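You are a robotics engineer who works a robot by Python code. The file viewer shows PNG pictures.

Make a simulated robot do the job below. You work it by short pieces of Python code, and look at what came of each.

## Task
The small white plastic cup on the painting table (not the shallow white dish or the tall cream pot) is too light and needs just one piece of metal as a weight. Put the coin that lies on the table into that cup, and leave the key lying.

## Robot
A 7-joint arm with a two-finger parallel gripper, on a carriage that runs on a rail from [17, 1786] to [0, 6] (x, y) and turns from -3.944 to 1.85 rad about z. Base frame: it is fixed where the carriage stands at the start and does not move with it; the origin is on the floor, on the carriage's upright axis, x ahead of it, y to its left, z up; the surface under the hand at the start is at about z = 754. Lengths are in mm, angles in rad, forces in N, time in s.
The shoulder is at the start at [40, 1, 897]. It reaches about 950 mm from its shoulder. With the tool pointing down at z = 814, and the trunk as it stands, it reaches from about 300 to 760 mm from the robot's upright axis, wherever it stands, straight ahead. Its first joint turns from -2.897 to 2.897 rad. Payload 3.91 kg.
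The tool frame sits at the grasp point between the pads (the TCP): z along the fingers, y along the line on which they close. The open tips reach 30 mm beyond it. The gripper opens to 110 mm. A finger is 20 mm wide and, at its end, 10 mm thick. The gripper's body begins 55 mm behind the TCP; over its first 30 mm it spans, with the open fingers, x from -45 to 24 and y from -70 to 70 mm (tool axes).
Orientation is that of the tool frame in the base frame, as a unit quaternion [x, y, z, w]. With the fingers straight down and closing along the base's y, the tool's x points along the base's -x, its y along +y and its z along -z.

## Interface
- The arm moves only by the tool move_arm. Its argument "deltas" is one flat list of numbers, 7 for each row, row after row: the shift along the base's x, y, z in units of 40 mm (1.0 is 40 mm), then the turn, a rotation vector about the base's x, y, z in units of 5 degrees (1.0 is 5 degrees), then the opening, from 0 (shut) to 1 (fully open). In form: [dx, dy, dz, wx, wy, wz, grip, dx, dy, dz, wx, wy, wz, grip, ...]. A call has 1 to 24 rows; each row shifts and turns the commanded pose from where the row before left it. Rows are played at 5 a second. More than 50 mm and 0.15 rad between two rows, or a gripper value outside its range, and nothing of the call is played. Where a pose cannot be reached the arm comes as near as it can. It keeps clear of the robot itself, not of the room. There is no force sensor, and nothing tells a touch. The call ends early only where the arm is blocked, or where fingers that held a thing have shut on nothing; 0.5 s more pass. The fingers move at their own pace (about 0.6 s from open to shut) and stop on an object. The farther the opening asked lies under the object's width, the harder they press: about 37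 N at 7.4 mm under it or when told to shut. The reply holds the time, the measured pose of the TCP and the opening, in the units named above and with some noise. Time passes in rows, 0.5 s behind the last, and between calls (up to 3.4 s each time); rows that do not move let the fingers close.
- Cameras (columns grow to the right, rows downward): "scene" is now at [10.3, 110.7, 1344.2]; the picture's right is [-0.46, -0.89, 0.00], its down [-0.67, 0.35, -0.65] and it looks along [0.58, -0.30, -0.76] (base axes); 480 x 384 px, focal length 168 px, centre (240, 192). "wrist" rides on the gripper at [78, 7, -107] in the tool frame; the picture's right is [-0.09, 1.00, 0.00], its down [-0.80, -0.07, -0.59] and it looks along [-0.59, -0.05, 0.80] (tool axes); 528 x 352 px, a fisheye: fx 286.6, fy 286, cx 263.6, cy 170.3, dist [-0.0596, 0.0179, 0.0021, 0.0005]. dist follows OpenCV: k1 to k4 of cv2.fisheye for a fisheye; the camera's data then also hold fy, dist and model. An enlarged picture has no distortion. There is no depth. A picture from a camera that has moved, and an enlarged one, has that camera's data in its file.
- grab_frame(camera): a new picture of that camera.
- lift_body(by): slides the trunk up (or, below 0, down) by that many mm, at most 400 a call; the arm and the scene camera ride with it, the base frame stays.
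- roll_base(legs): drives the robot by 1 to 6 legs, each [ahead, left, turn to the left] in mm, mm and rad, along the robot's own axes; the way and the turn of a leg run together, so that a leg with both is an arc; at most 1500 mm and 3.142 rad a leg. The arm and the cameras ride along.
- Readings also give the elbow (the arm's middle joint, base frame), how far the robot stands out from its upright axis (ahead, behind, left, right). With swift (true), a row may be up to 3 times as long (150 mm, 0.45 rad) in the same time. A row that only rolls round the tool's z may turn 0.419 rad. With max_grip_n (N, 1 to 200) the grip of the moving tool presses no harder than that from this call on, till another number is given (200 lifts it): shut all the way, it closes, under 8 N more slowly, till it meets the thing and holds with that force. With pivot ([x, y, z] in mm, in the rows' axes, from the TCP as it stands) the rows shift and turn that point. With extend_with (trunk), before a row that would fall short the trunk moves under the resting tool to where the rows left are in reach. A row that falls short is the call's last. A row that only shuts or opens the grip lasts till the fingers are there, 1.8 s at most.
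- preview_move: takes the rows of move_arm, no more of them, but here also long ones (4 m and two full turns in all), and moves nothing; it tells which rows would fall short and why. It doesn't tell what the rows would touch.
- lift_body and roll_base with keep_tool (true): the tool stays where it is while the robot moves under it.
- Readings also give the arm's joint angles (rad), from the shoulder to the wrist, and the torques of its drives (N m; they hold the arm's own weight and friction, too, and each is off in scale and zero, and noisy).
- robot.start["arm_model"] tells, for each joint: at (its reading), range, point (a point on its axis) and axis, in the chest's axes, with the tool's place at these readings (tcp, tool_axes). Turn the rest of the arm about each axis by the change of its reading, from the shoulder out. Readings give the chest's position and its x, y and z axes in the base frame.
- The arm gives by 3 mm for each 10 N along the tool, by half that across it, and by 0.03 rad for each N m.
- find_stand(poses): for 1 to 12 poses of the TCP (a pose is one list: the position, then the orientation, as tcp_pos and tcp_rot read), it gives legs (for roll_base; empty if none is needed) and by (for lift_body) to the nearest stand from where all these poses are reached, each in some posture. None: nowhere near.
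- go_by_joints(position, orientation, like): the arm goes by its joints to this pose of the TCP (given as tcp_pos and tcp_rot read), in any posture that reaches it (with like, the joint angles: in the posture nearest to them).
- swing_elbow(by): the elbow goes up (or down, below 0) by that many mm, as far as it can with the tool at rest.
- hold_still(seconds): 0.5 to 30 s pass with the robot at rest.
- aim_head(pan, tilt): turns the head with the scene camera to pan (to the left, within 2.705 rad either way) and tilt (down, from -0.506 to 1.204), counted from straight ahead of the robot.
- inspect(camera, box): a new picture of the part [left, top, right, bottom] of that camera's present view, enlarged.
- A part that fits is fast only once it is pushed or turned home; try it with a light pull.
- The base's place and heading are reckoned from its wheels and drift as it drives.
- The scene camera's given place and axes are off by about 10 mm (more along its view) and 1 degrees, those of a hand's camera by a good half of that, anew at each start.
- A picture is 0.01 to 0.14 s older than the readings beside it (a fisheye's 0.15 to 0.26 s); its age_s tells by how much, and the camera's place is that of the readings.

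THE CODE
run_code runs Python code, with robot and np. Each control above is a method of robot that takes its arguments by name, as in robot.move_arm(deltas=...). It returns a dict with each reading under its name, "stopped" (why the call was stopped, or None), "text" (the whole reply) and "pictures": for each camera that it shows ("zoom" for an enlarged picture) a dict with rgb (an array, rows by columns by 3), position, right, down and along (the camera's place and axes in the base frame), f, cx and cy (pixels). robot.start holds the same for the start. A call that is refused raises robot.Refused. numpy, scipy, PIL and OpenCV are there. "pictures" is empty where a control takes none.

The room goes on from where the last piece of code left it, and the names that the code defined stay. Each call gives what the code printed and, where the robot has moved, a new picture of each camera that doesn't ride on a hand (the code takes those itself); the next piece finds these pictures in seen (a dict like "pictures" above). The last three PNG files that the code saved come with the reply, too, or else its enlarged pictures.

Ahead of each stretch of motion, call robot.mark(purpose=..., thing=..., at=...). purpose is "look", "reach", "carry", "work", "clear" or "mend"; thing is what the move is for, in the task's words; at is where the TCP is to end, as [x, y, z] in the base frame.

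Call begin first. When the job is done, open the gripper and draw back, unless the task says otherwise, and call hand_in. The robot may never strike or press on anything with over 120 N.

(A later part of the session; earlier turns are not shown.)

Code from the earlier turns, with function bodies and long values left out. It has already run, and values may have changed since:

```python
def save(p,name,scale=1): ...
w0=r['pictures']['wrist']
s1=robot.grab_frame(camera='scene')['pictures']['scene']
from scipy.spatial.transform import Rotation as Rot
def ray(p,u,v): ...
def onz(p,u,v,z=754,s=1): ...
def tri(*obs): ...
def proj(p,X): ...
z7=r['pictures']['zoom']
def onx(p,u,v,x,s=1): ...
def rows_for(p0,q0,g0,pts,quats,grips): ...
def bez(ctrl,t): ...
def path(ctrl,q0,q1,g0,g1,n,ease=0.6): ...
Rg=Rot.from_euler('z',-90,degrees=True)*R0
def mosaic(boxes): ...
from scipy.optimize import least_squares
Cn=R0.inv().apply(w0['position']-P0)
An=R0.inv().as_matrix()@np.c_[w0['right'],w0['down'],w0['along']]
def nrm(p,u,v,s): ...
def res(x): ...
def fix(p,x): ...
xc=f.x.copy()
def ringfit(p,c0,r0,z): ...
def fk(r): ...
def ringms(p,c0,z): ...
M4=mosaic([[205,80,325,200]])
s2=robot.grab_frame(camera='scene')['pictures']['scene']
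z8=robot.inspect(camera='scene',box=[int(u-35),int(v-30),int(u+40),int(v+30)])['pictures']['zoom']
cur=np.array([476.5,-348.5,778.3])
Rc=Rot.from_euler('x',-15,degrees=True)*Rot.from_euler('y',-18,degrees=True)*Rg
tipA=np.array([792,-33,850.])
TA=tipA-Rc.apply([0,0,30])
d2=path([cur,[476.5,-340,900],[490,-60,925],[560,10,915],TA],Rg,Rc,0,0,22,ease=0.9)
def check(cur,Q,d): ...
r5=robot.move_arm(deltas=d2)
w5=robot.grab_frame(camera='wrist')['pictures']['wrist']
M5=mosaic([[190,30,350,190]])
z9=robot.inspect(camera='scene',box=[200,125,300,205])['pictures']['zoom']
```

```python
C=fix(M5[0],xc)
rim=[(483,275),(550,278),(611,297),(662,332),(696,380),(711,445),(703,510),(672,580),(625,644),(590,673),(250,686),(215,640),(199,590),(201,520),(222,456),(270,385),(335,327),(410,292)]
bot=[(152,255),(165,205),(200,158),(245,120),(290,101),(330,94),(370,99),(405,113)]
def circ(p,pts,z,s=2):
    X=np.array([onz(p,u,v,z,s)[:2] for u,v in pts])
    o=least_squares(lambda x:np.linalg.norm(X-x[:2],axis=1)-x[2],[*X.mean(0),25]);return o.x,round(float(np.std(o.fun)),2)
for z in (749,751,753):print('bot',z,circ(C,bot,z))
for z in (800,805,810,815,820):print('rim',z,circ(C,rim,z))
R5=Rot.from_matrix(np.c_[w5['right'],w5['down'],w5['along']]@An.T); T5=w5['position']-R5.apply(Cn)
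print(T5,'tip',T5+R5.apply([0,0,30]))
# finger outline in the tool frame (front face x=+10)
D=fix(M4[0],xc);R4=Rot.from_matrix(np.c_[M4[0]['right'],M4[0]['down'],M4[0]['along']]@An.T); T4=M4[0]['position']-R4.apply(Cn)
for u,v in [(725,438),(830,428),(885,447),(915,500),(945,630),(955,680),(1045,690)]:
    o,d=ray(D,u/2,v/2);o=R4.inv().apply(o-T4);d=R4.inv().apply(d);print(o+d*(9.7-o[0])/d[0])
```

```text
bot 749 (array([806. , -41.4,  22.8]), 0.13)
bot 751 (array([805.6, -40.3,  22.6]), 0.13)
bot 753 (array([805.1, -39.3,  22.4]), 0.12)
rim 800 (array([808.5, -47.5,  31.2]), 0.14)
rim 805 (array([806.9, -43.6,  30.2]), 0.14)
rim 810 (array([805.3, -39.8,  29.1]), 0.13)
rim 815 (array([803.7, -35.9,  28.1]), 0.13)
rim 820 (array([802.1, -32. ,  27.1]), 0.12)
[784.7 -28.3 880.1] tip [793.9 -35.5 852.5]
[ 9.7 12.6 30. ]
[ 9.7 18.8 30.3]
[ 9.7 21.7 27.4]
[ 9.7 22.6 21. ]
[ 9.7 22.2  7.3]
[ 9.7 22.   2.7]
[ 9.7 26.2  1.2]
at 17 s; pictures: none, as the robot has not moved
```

```python
prof=np.array([[0,30],[7,30.3],[10,27.4],[10.8,21],[10.6,15],[10.5,10],[10.5,3]])
prof=np.array([a+(b-a)*t for a,b in zip(prof[:-1],prof[1:]) for t in np.linspace(0,1,5)])
def clear(tip,w,c=(805.6,-40.3),zr=809.5):
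    L=np.array([[x,s*(w/2+a),b] for x in(-10,0,10) for s in(-1,1) for a,b in prof])-[0,0,30]
    X=R5.apply(L)+tip; r=np.hypot(X[:,0]-c[0],X[:,1]-c[1]); h=X[:,2]-zr
    return np.where(h>0,np.hypot(h,28.2-r),28.2+h*0.11-r).min()
for z in (808,806,803,800):
    b=max((clear(np.array([805.6+dx,-40.3+dy,z]),28.5),dx,dy) for dx in range(0,7) for dy in range(-5,6)); print(z,b)
tipB=np.array([809.6,-40.3,806.]);print(clear(tipB,28.5))
dl=tipB-(T5+R5.apply([0,0,30])); c5=np.array(r5['tcp_pos'])
robot.mark(purpose='carry',thing='coin',at=[float(x) for x in c5+dl])
r6=robot.move_arm(deltas=path([c5,c5+dl*[0.85,0.85,0.5],c5+dl],Rc,Rc,0,0,6,ease=0.9));print(r6['text'])
w6=robot.grab_frame(camera='wrist')['pictures']['wrist']
M6=mosaic([[185,55,345,215]]);save(M6[0],'a.png',2)
z10=robot.inspect(camera='scene',box=[200,125,300,205])['pictures']['zoom'];save(z10,'z10.png',2)
```

```text
808 (np.float64(2.882810870018073), 4, -2)
806 (np.float64(2.2080907731833515), 4, -3)
803 (np.float64(0.9732849534723265), 4, -5)
800 (np.float64(0.4401874520293845), 4, -4)
1.2746944059542773
time: 18.6
tcp_pos: [799.2, -31.1, 832.6]
tcp_rot: [0.677, 0.707, 0.02, 0.204]
gripper_width: 23.4
joint angles: [-0.182, 1.009, -0.387, 0.846, 0.08, 0.995, 1.517]
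joint torques: [0.48, -16.77, -2.32, -9.13, -0.05, 0.15, -0.07]
elbow: [375.7, 48.3, 1072.4]
joints allow a turn about the tool's z of: [1.745, -4.887]
trunk travel left (down, up): [-342.0, 248.0]
robot x, y, heading: [-0.2, -0.2, 0.004]
stands out: [835.0, 209.0, 1995.0, 209.0]
chest position: [-0.6, 0.5, 896.9]
chest axes: [[1.0, 0.0, 0.0003], [0.0, 1.0, -0.0001], [-0.0003, 0.0001, 1.0]]
head pan, tilt: [-0.148, 0.649]
at 19 s; pictures: scene, a.png, z10.png
```

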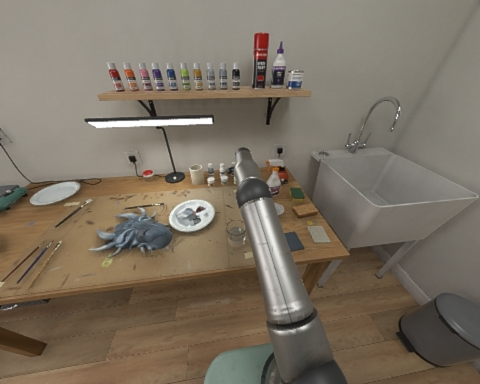

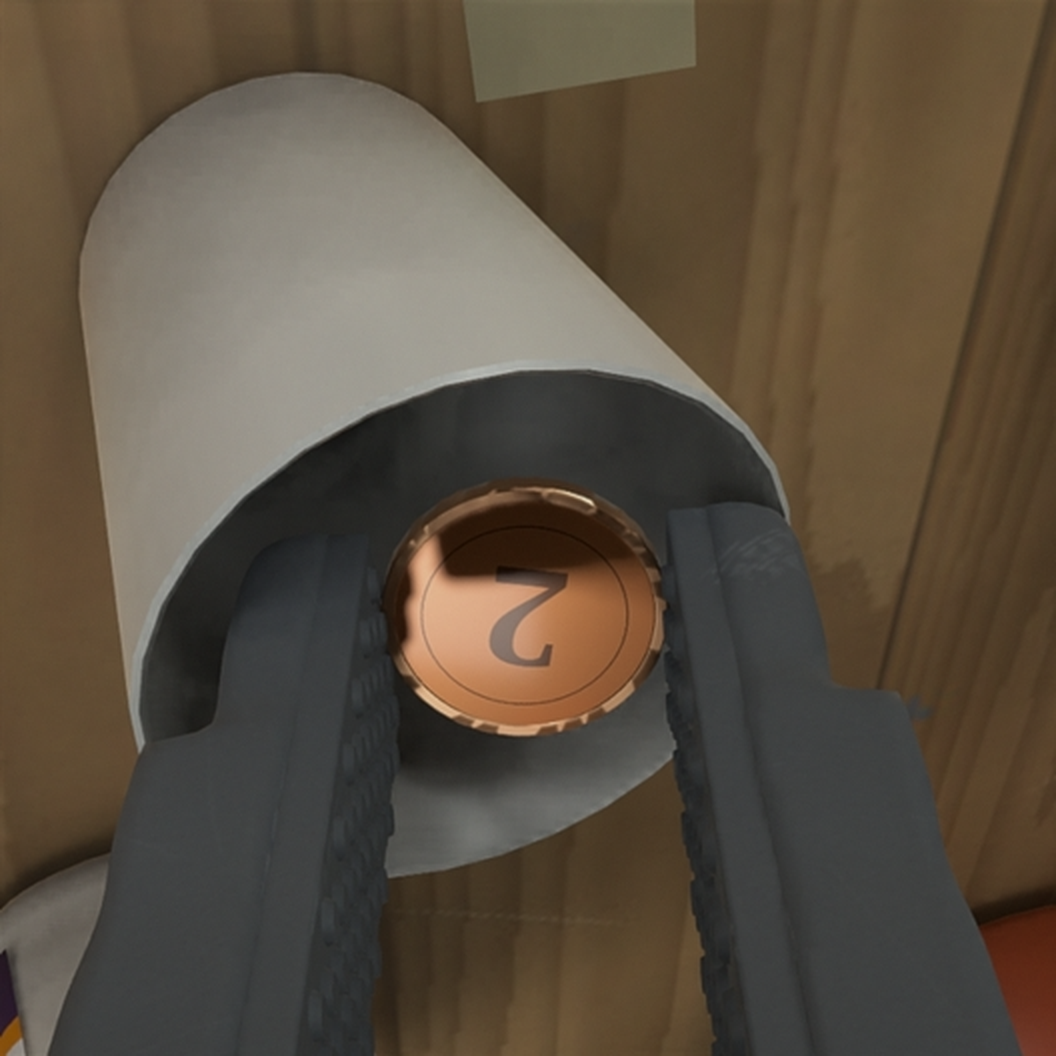

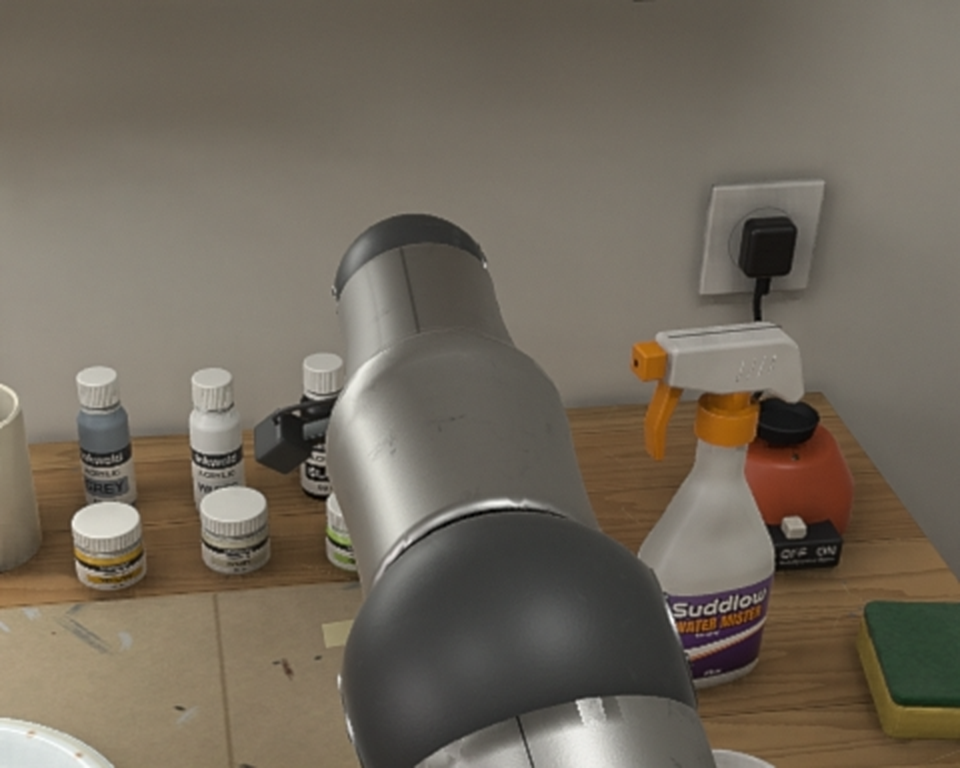

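```python
robot.mark(purpose='clear',thing='coin',at=r6['tcp_pos'])
r7=robot.move_arm(deltas=[0,0,0,0,0,0,28/110]);print(r7['text'])
M7=mosaic([[185,55,345,215]]);save(M7[0],'a.png',2)
c7=np.array(r7['tcp_pos']);Re=Rot.from_euler('x',-6,degrees=True)*Rot.from_euler('y',-18,degrees=True)*Rg
TE=[755,-20,985]
a=np.array(path([c7,c7+[-8,8,70],TE],Rc,Re,0,0,9,ease=0.9)).reshape(-1,7)
a[:,6]=[28/110]*4+[0.4,0.6,0.8,1,1]; d3=[float(x) for x in a.ravel()]
check(c7,Rc,d3);print(robot.preview_move(deltas=d3)['text'])
```

```text
time: 19.5
tcp_pos: [799.1, -29.7, 831.0]
tcp_rot: [0.678, 0.708, 0.018, 0.199]
gripper_width: 28.1
joint angles: [-0.178, 1.014, -0.384, 0.838, 0.082, 1.004, 1.515]
joint torques: [0.22, -18.47, -3.12, -10.8, -0.07, -0.22, -0.21]
elbow: [378.3, 51.8, 1066.1]
joints allow a turn about the tool's z of: [1.745, -4.887]
trunk travel left (down, up): [-342.0, 248.0]
robot x, y, heading: [-0.2, -0.3, 0.004]
stands out: [835.0, 209.0, 1995.0, 209.0]
chest position: [-0.4, 0.3, 896.8]
chest axes: [[1.0, 0.0, 0.0], [0.0, 1.0, 0.0], [0.0, 0.0, 1.0]]
head pan, tilt: [-0.148, 0.649]
[798.4 -29.  837.1] 6 36
[796.3 -27.5 851.2] 14 38
[792.3 -25.7 871.8] 21 45
[786.3 -23.8 896.5] 25 41
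[778.7 -22.2 922.3] 27 37
[770.4 -21.1 946.4] 25 42
[762.9 -20.5 966. ] 21 55
[757.4 -20.1 979.3] 14 66
[755. -20. 985.] 6 71
every row is in reach
at 20 s; pictures: scene, a.png
```

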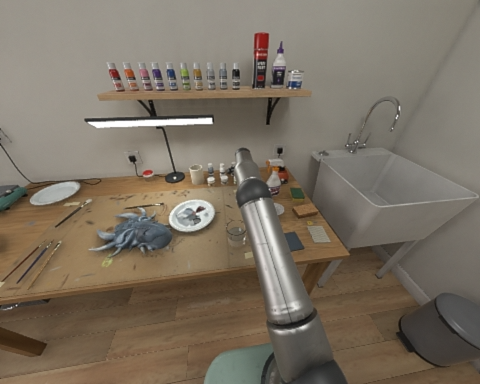

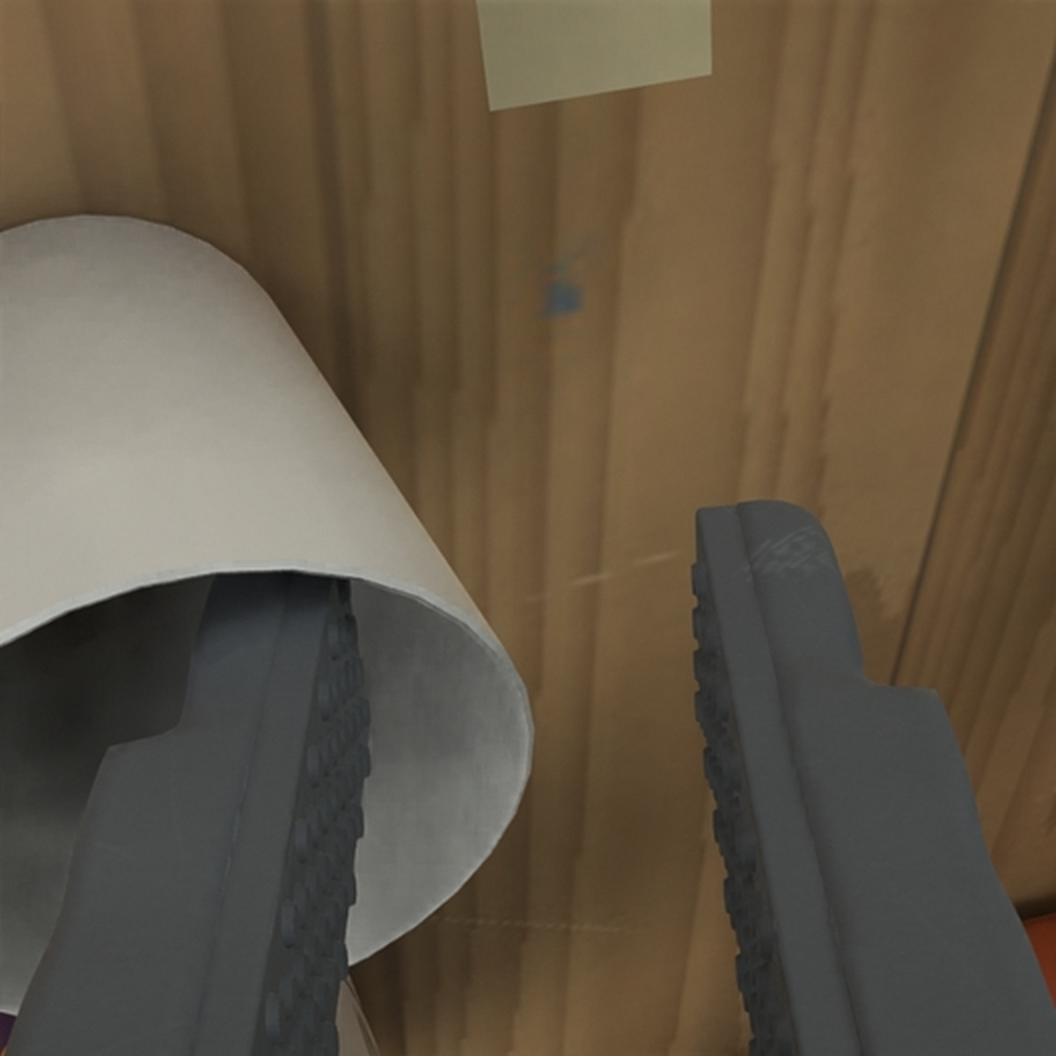

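```python
w7=robot.grab_frame(camera='wrist')['pictures']['wrist']; save(w7,'w7.png',2)
M7b=mosaic([[135,75,295,235]]);save(M7b[0],'b.png',2);save(w6,'w6.png',2)
```

```text
at 20 s; pictures: w7.png, b.png, w6.png
```

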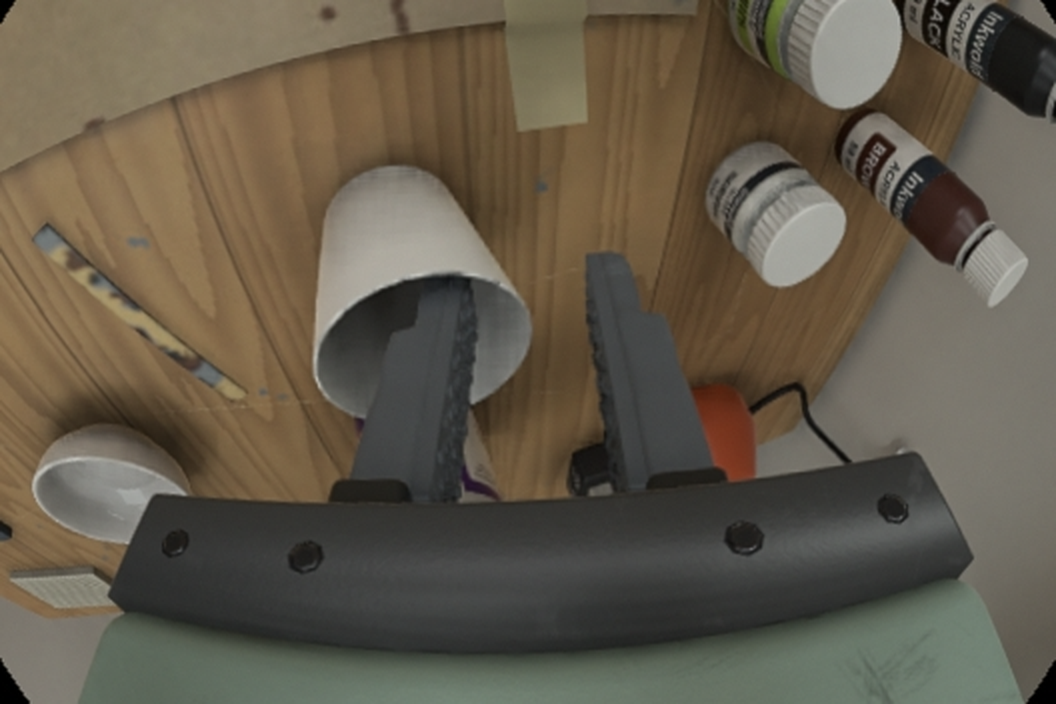

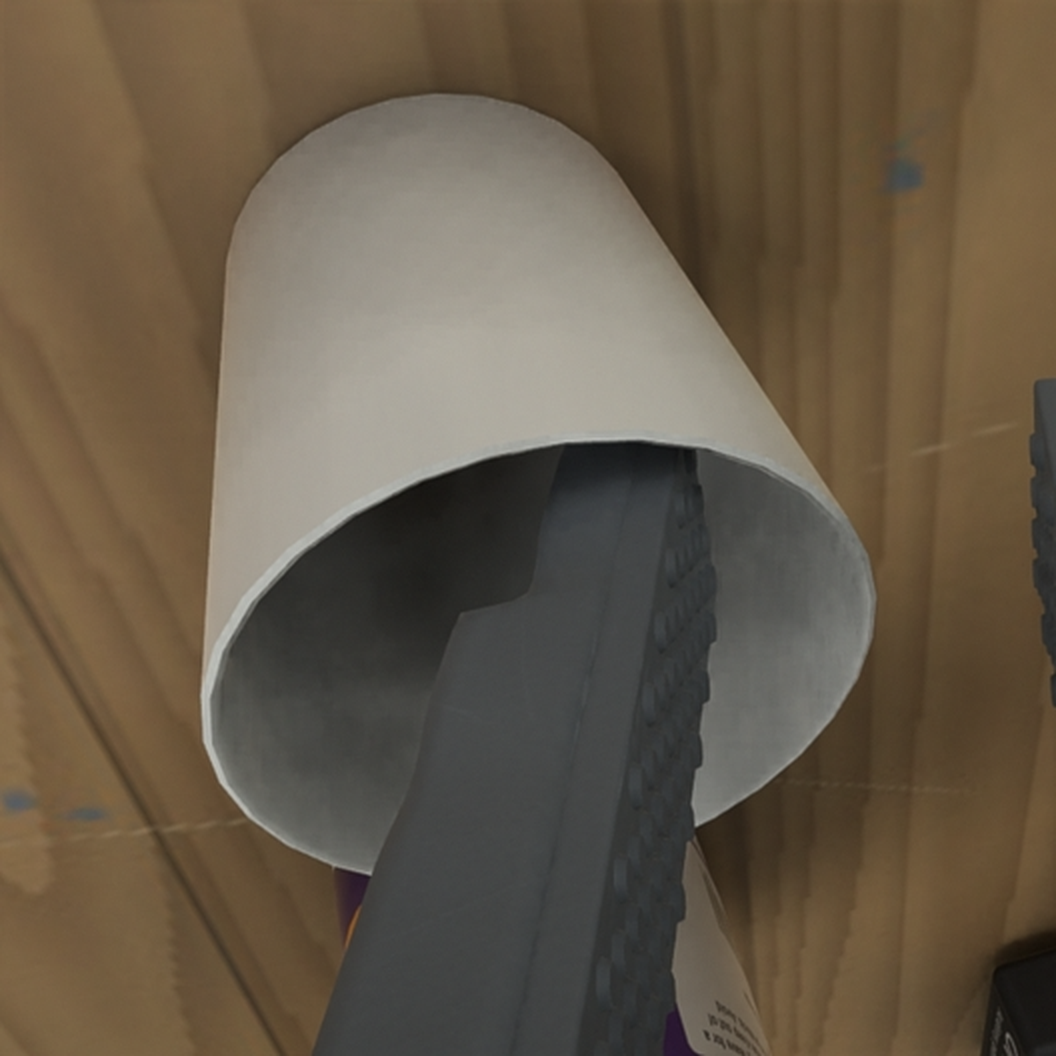

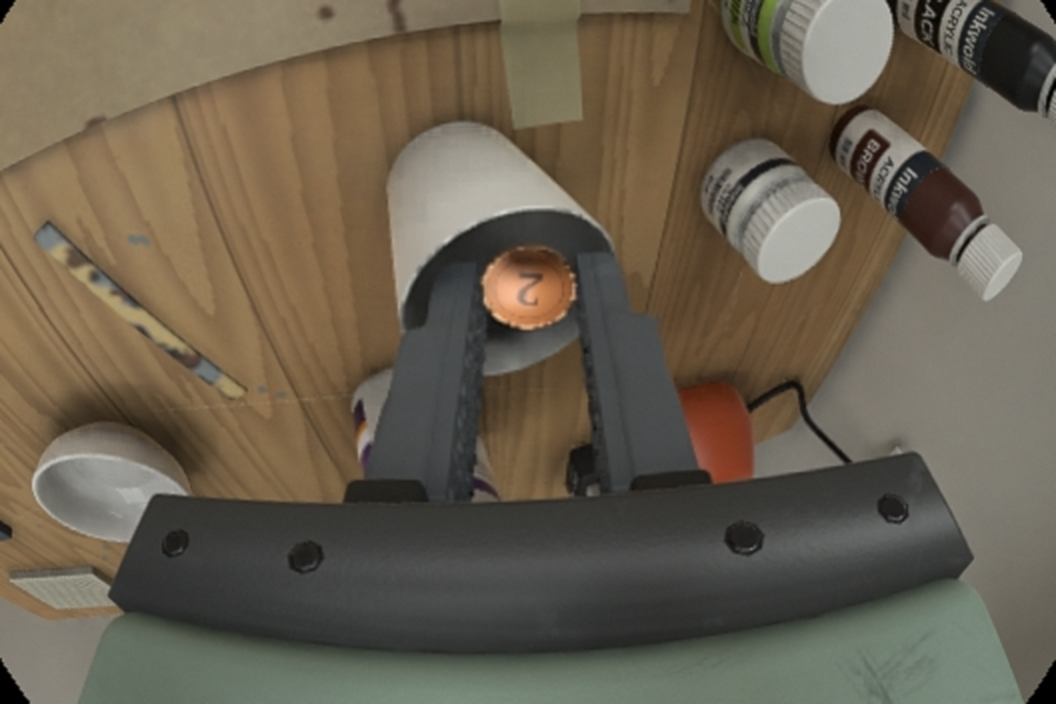

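```python
E=fix(M7b[0],xc);F=fix(M6[0],xc)
rim7=[(600,431),(690,439),(765,458),(835,505),(868,560),(875,610),(860,675),(828,725),(765,787),(710,820),(345,869),(285,845),(230,797),(204,740),(203,680),(222,625),(270,565),(350,505),(430,467),(510,444)]
bot7=[(231,238),(252,188),(285,152),(340,117),(400,97),(450,93),(500,100),(550,118),(592,146)]
rim6=[(550,361),(620,365),(690,385),(750,425),(778,470),(660,768),(600,808),(530,843),(460,866),(400,876),(132,720),(135,660),(160,595),(205,525),(290,450),(370,405),(460,372)]
bot6=[(80,260),(92,210),(125,160),(180,110),(245,80),(310,72),(370,82),(420,106)]
for nm,p,ri,bo in(('5',C,rim,bot),('6',F,rim6,bot6),('7',E,rim7,bot7)):
    print(nm,'bot',circ(p,bo,751))
    for z in (805,810,815):print(' rim',z,circ(p,ri,z))
    def rs(x):
        n=Rot.from_rotvec([x[3],x[4],0]).apply([0,0,1]);o_=[]
        for pts,h,rad in((ri,58.5,29.2),(bo,0,22.6)):
            c=x[:3]+n*h
            for u,v in pts:
                o,d=ray(p,u/2,v/2);X=o+d*((c-o)@n)/(d@n);o_.append(np.linalg.norm(X-c)-rad)
        return o_
    o=least_squares(rs,[*circ(p,bo,751)[0][:2],751,0,0]);print(' pose',o.x[:3],np.degrees(o.x[3:]),np.std(o.fun))
R7=Rot.from_matrix(np.c_[w7['right'],w7['down'],w7['along']]@An.T); T7=w7['position']-R7.apply(Cn)
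for x in(-10,10):
    for y in(-24,-14,14,24):print(x,y,T7+R7.apply([x,y,30]))
```

```text
5 bot (array([805.6, -40.3,  22.6]), 0.13)
 rim 805 (array([806.9, -43.6,  30.2]), 0.14)
 rim 810 (array([805.3, -39.8,  29.1]), 0.13)
 rim 815 (array([803.7, -35.9,  28.1]), 0.13)
 pose [805.5 -40.4 751. ] [-0.2 -0. ] 0.13873126233140232
6 bot (array([802.7, -38.7,  21.9]), 0.07)
 rim 805 (array([805.4, -43.1,  30.3]), 0.19)
 rim 810 (array([803.9, -37.6,  28.8]), 0.18)
 rim 815 (array([802.3, -32.1,  27.3]), 0.17)
 pose [803.  -40.3 749.7] [-0.7  1.3] 0.1337482727619251
7 bot (array([779.6, -47.8,  22. ]), 0.05)
 rim 805 (array([779.8, -54.3,  30.8]), 0.12)
 rim 810 (array([779.6, -48.1,  29.2]), 0.11)
 rim 815 (array([779.4, -41.9,  27.6]), 0.1)
 pose [779.7 -48.4 751.4] [-0.1 -0.1] 0.11901402819127994
-10 -24 [786.9 -50.3 800.2]
-10 -14 [796.4 -49.4 803.2]
-10 14 [823.1 -47.2 811.5]
-10 24 [832.6 -46.3 814.5]
10 -24 [786.9 -30.9 795. ]
10 -14 [796.4 -30.1 798. ]
10 14 [823.  -27.8 806.3]
10 24 [832.5 -27.  809.3]
at 20 s; pictures: none, as the robot has not moved
```

```python
TE=[752,-26,990]
a=np.array(path([c7,c7+[-8,-2,45],c7+[-15,10,100],TE],Rc,Re,0,0,10,ease=0.95)).reshape(-1,7)
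rot=a[:,3:6].sum(0); wts=np.array([0,0,0,0.05,0.12,0.2,0.24,0.21,0.13,0.05]); a[:,3:6]=wts[:,None]*rot
a[:,6]=[28/110]*5+[0.4,0.6,0.8,1,1]; d3=[float(x) for x in a.ravel()]
check(c7,Rc,d3);pv=robot.preview_move(deltas=d3)['text'];print(pv)
assert 'every row' in pv
robot.mark(purpose='clear',thing='small white plastic cup',at=TE)
r8=robot.move_arm(deltas=d3);print(r8['text'])
w8=robot.grab_frame(camera='wrist')['pictures']['wrist']; save(w8,'w8.png',2)
u,v=proj(fix(w8,xc),[780,-48,790]);t=max(0,int(v-45))
M8=mosaic([[int(u-45),t,int(u+45),t+90]]);save(M8[0],'a.png',1.5)
z11=robot.inspect(camera='scene',box=[230,150,360,260])['pictures']['zoom'];save(z11,'z11.png',2)
```

```text
[798.3 -29.9 835.6] 5 36
[796.2 -29.9 847.6] 12 38
[793.  -29.1 865.6] 18 45
[788.6 -27.5 888.1] 23 43
[782.6 -25.7 912.7] 25 38
[775.3 -24.4 936.9] 25 38
[767.2 -24.2 958.3] 23 49
[759.6 -24.8 975.1] 18 61
[754.2 -25.6 985.9] 12 70
[752. -26. 990.] 5 73
every row is in reach
time: 21.9
tcp_pos: [751.1, -28.3, 990.6]
tcp_rot: [0.691, 0.704, 0.074, 0.149]
gripper_width: 110.1
joint angles: [-0.127, 0.768, -0.332, 0.827, 0.159, 1.248, 1.449]
joint torques: [0.27, -16.05, -2.62, -11.62, 0.1, -0.22, -0.14]
elbow: [329.2, 27.6, 1144.5]
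joints allow a turn about the tool's z of: [1.745, -4.712]
trunk travel left (down, up): [-342.0, 248.0]
robot x, y, heading: [-0.2, -0.3, 0.004]
stands out: [823.0, 209.0, 1995.0, 209.0]
chest position: [-0.5, 0.4, 896.8]
chest axes: [[1.0, 0.0, 0.0001], [0.0, 1.0, 0.0], [-0.0001, 0.0, 1.0]]
head pan, tilt: [-0.148, 0.649]
at 22 s; pictures: scene, w8.png, a.png, z11.png
```

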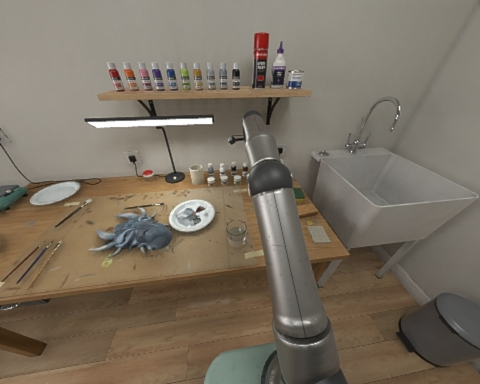

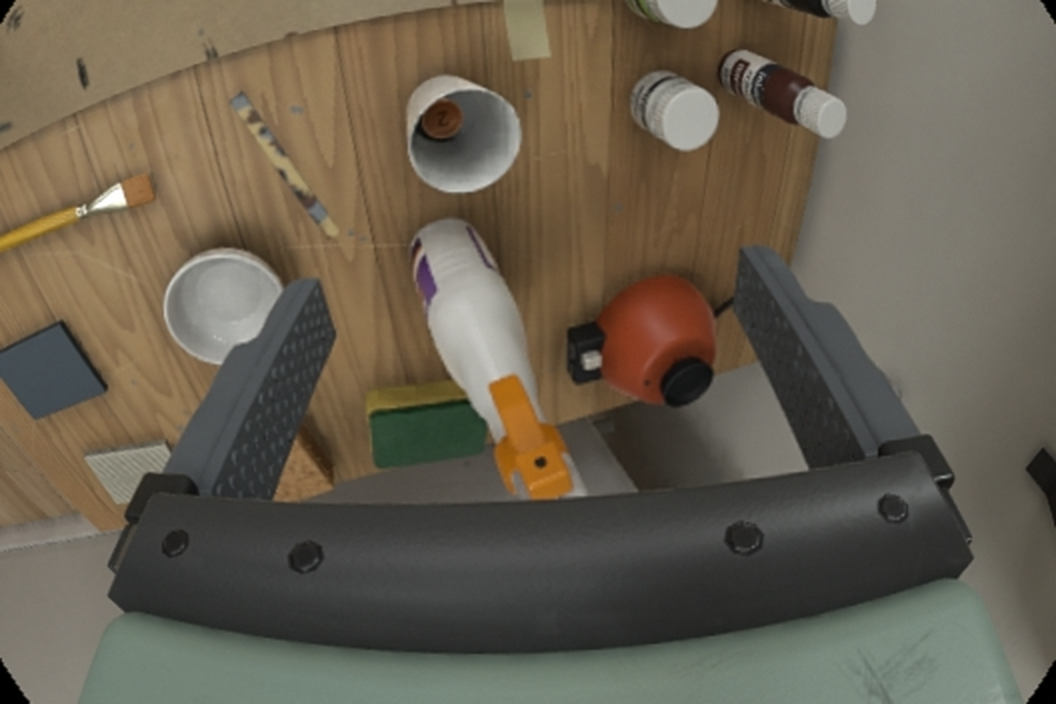

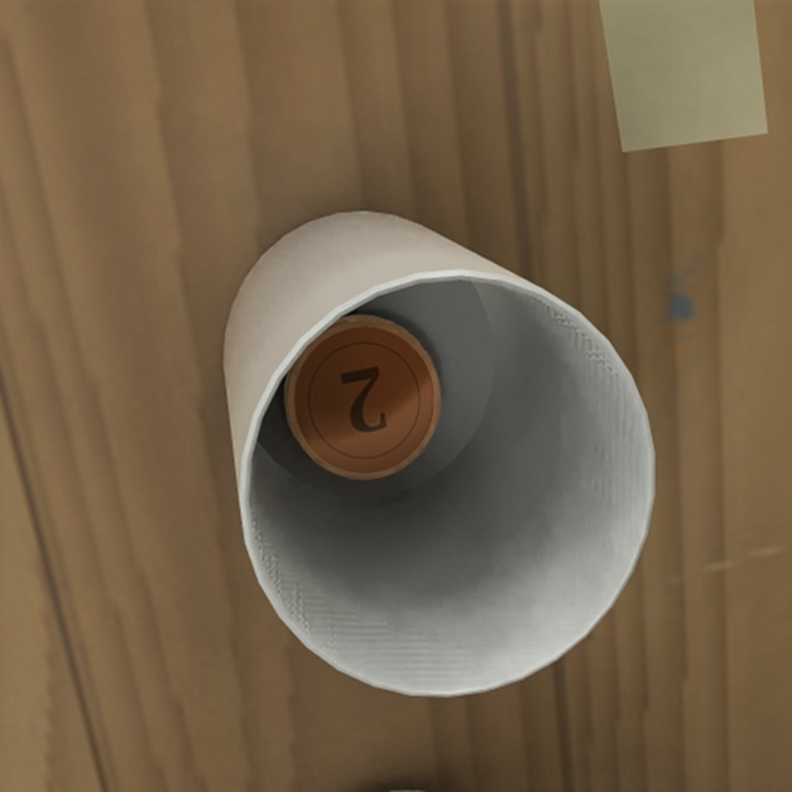

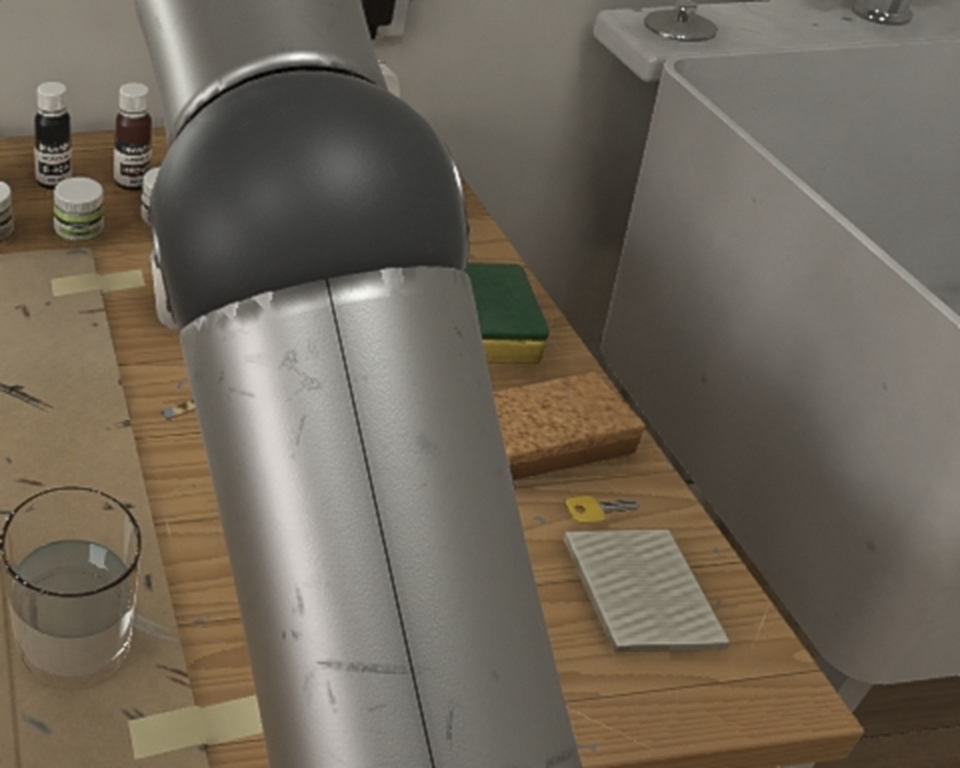

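Request:
hand_in()

```text
Handed in.
```

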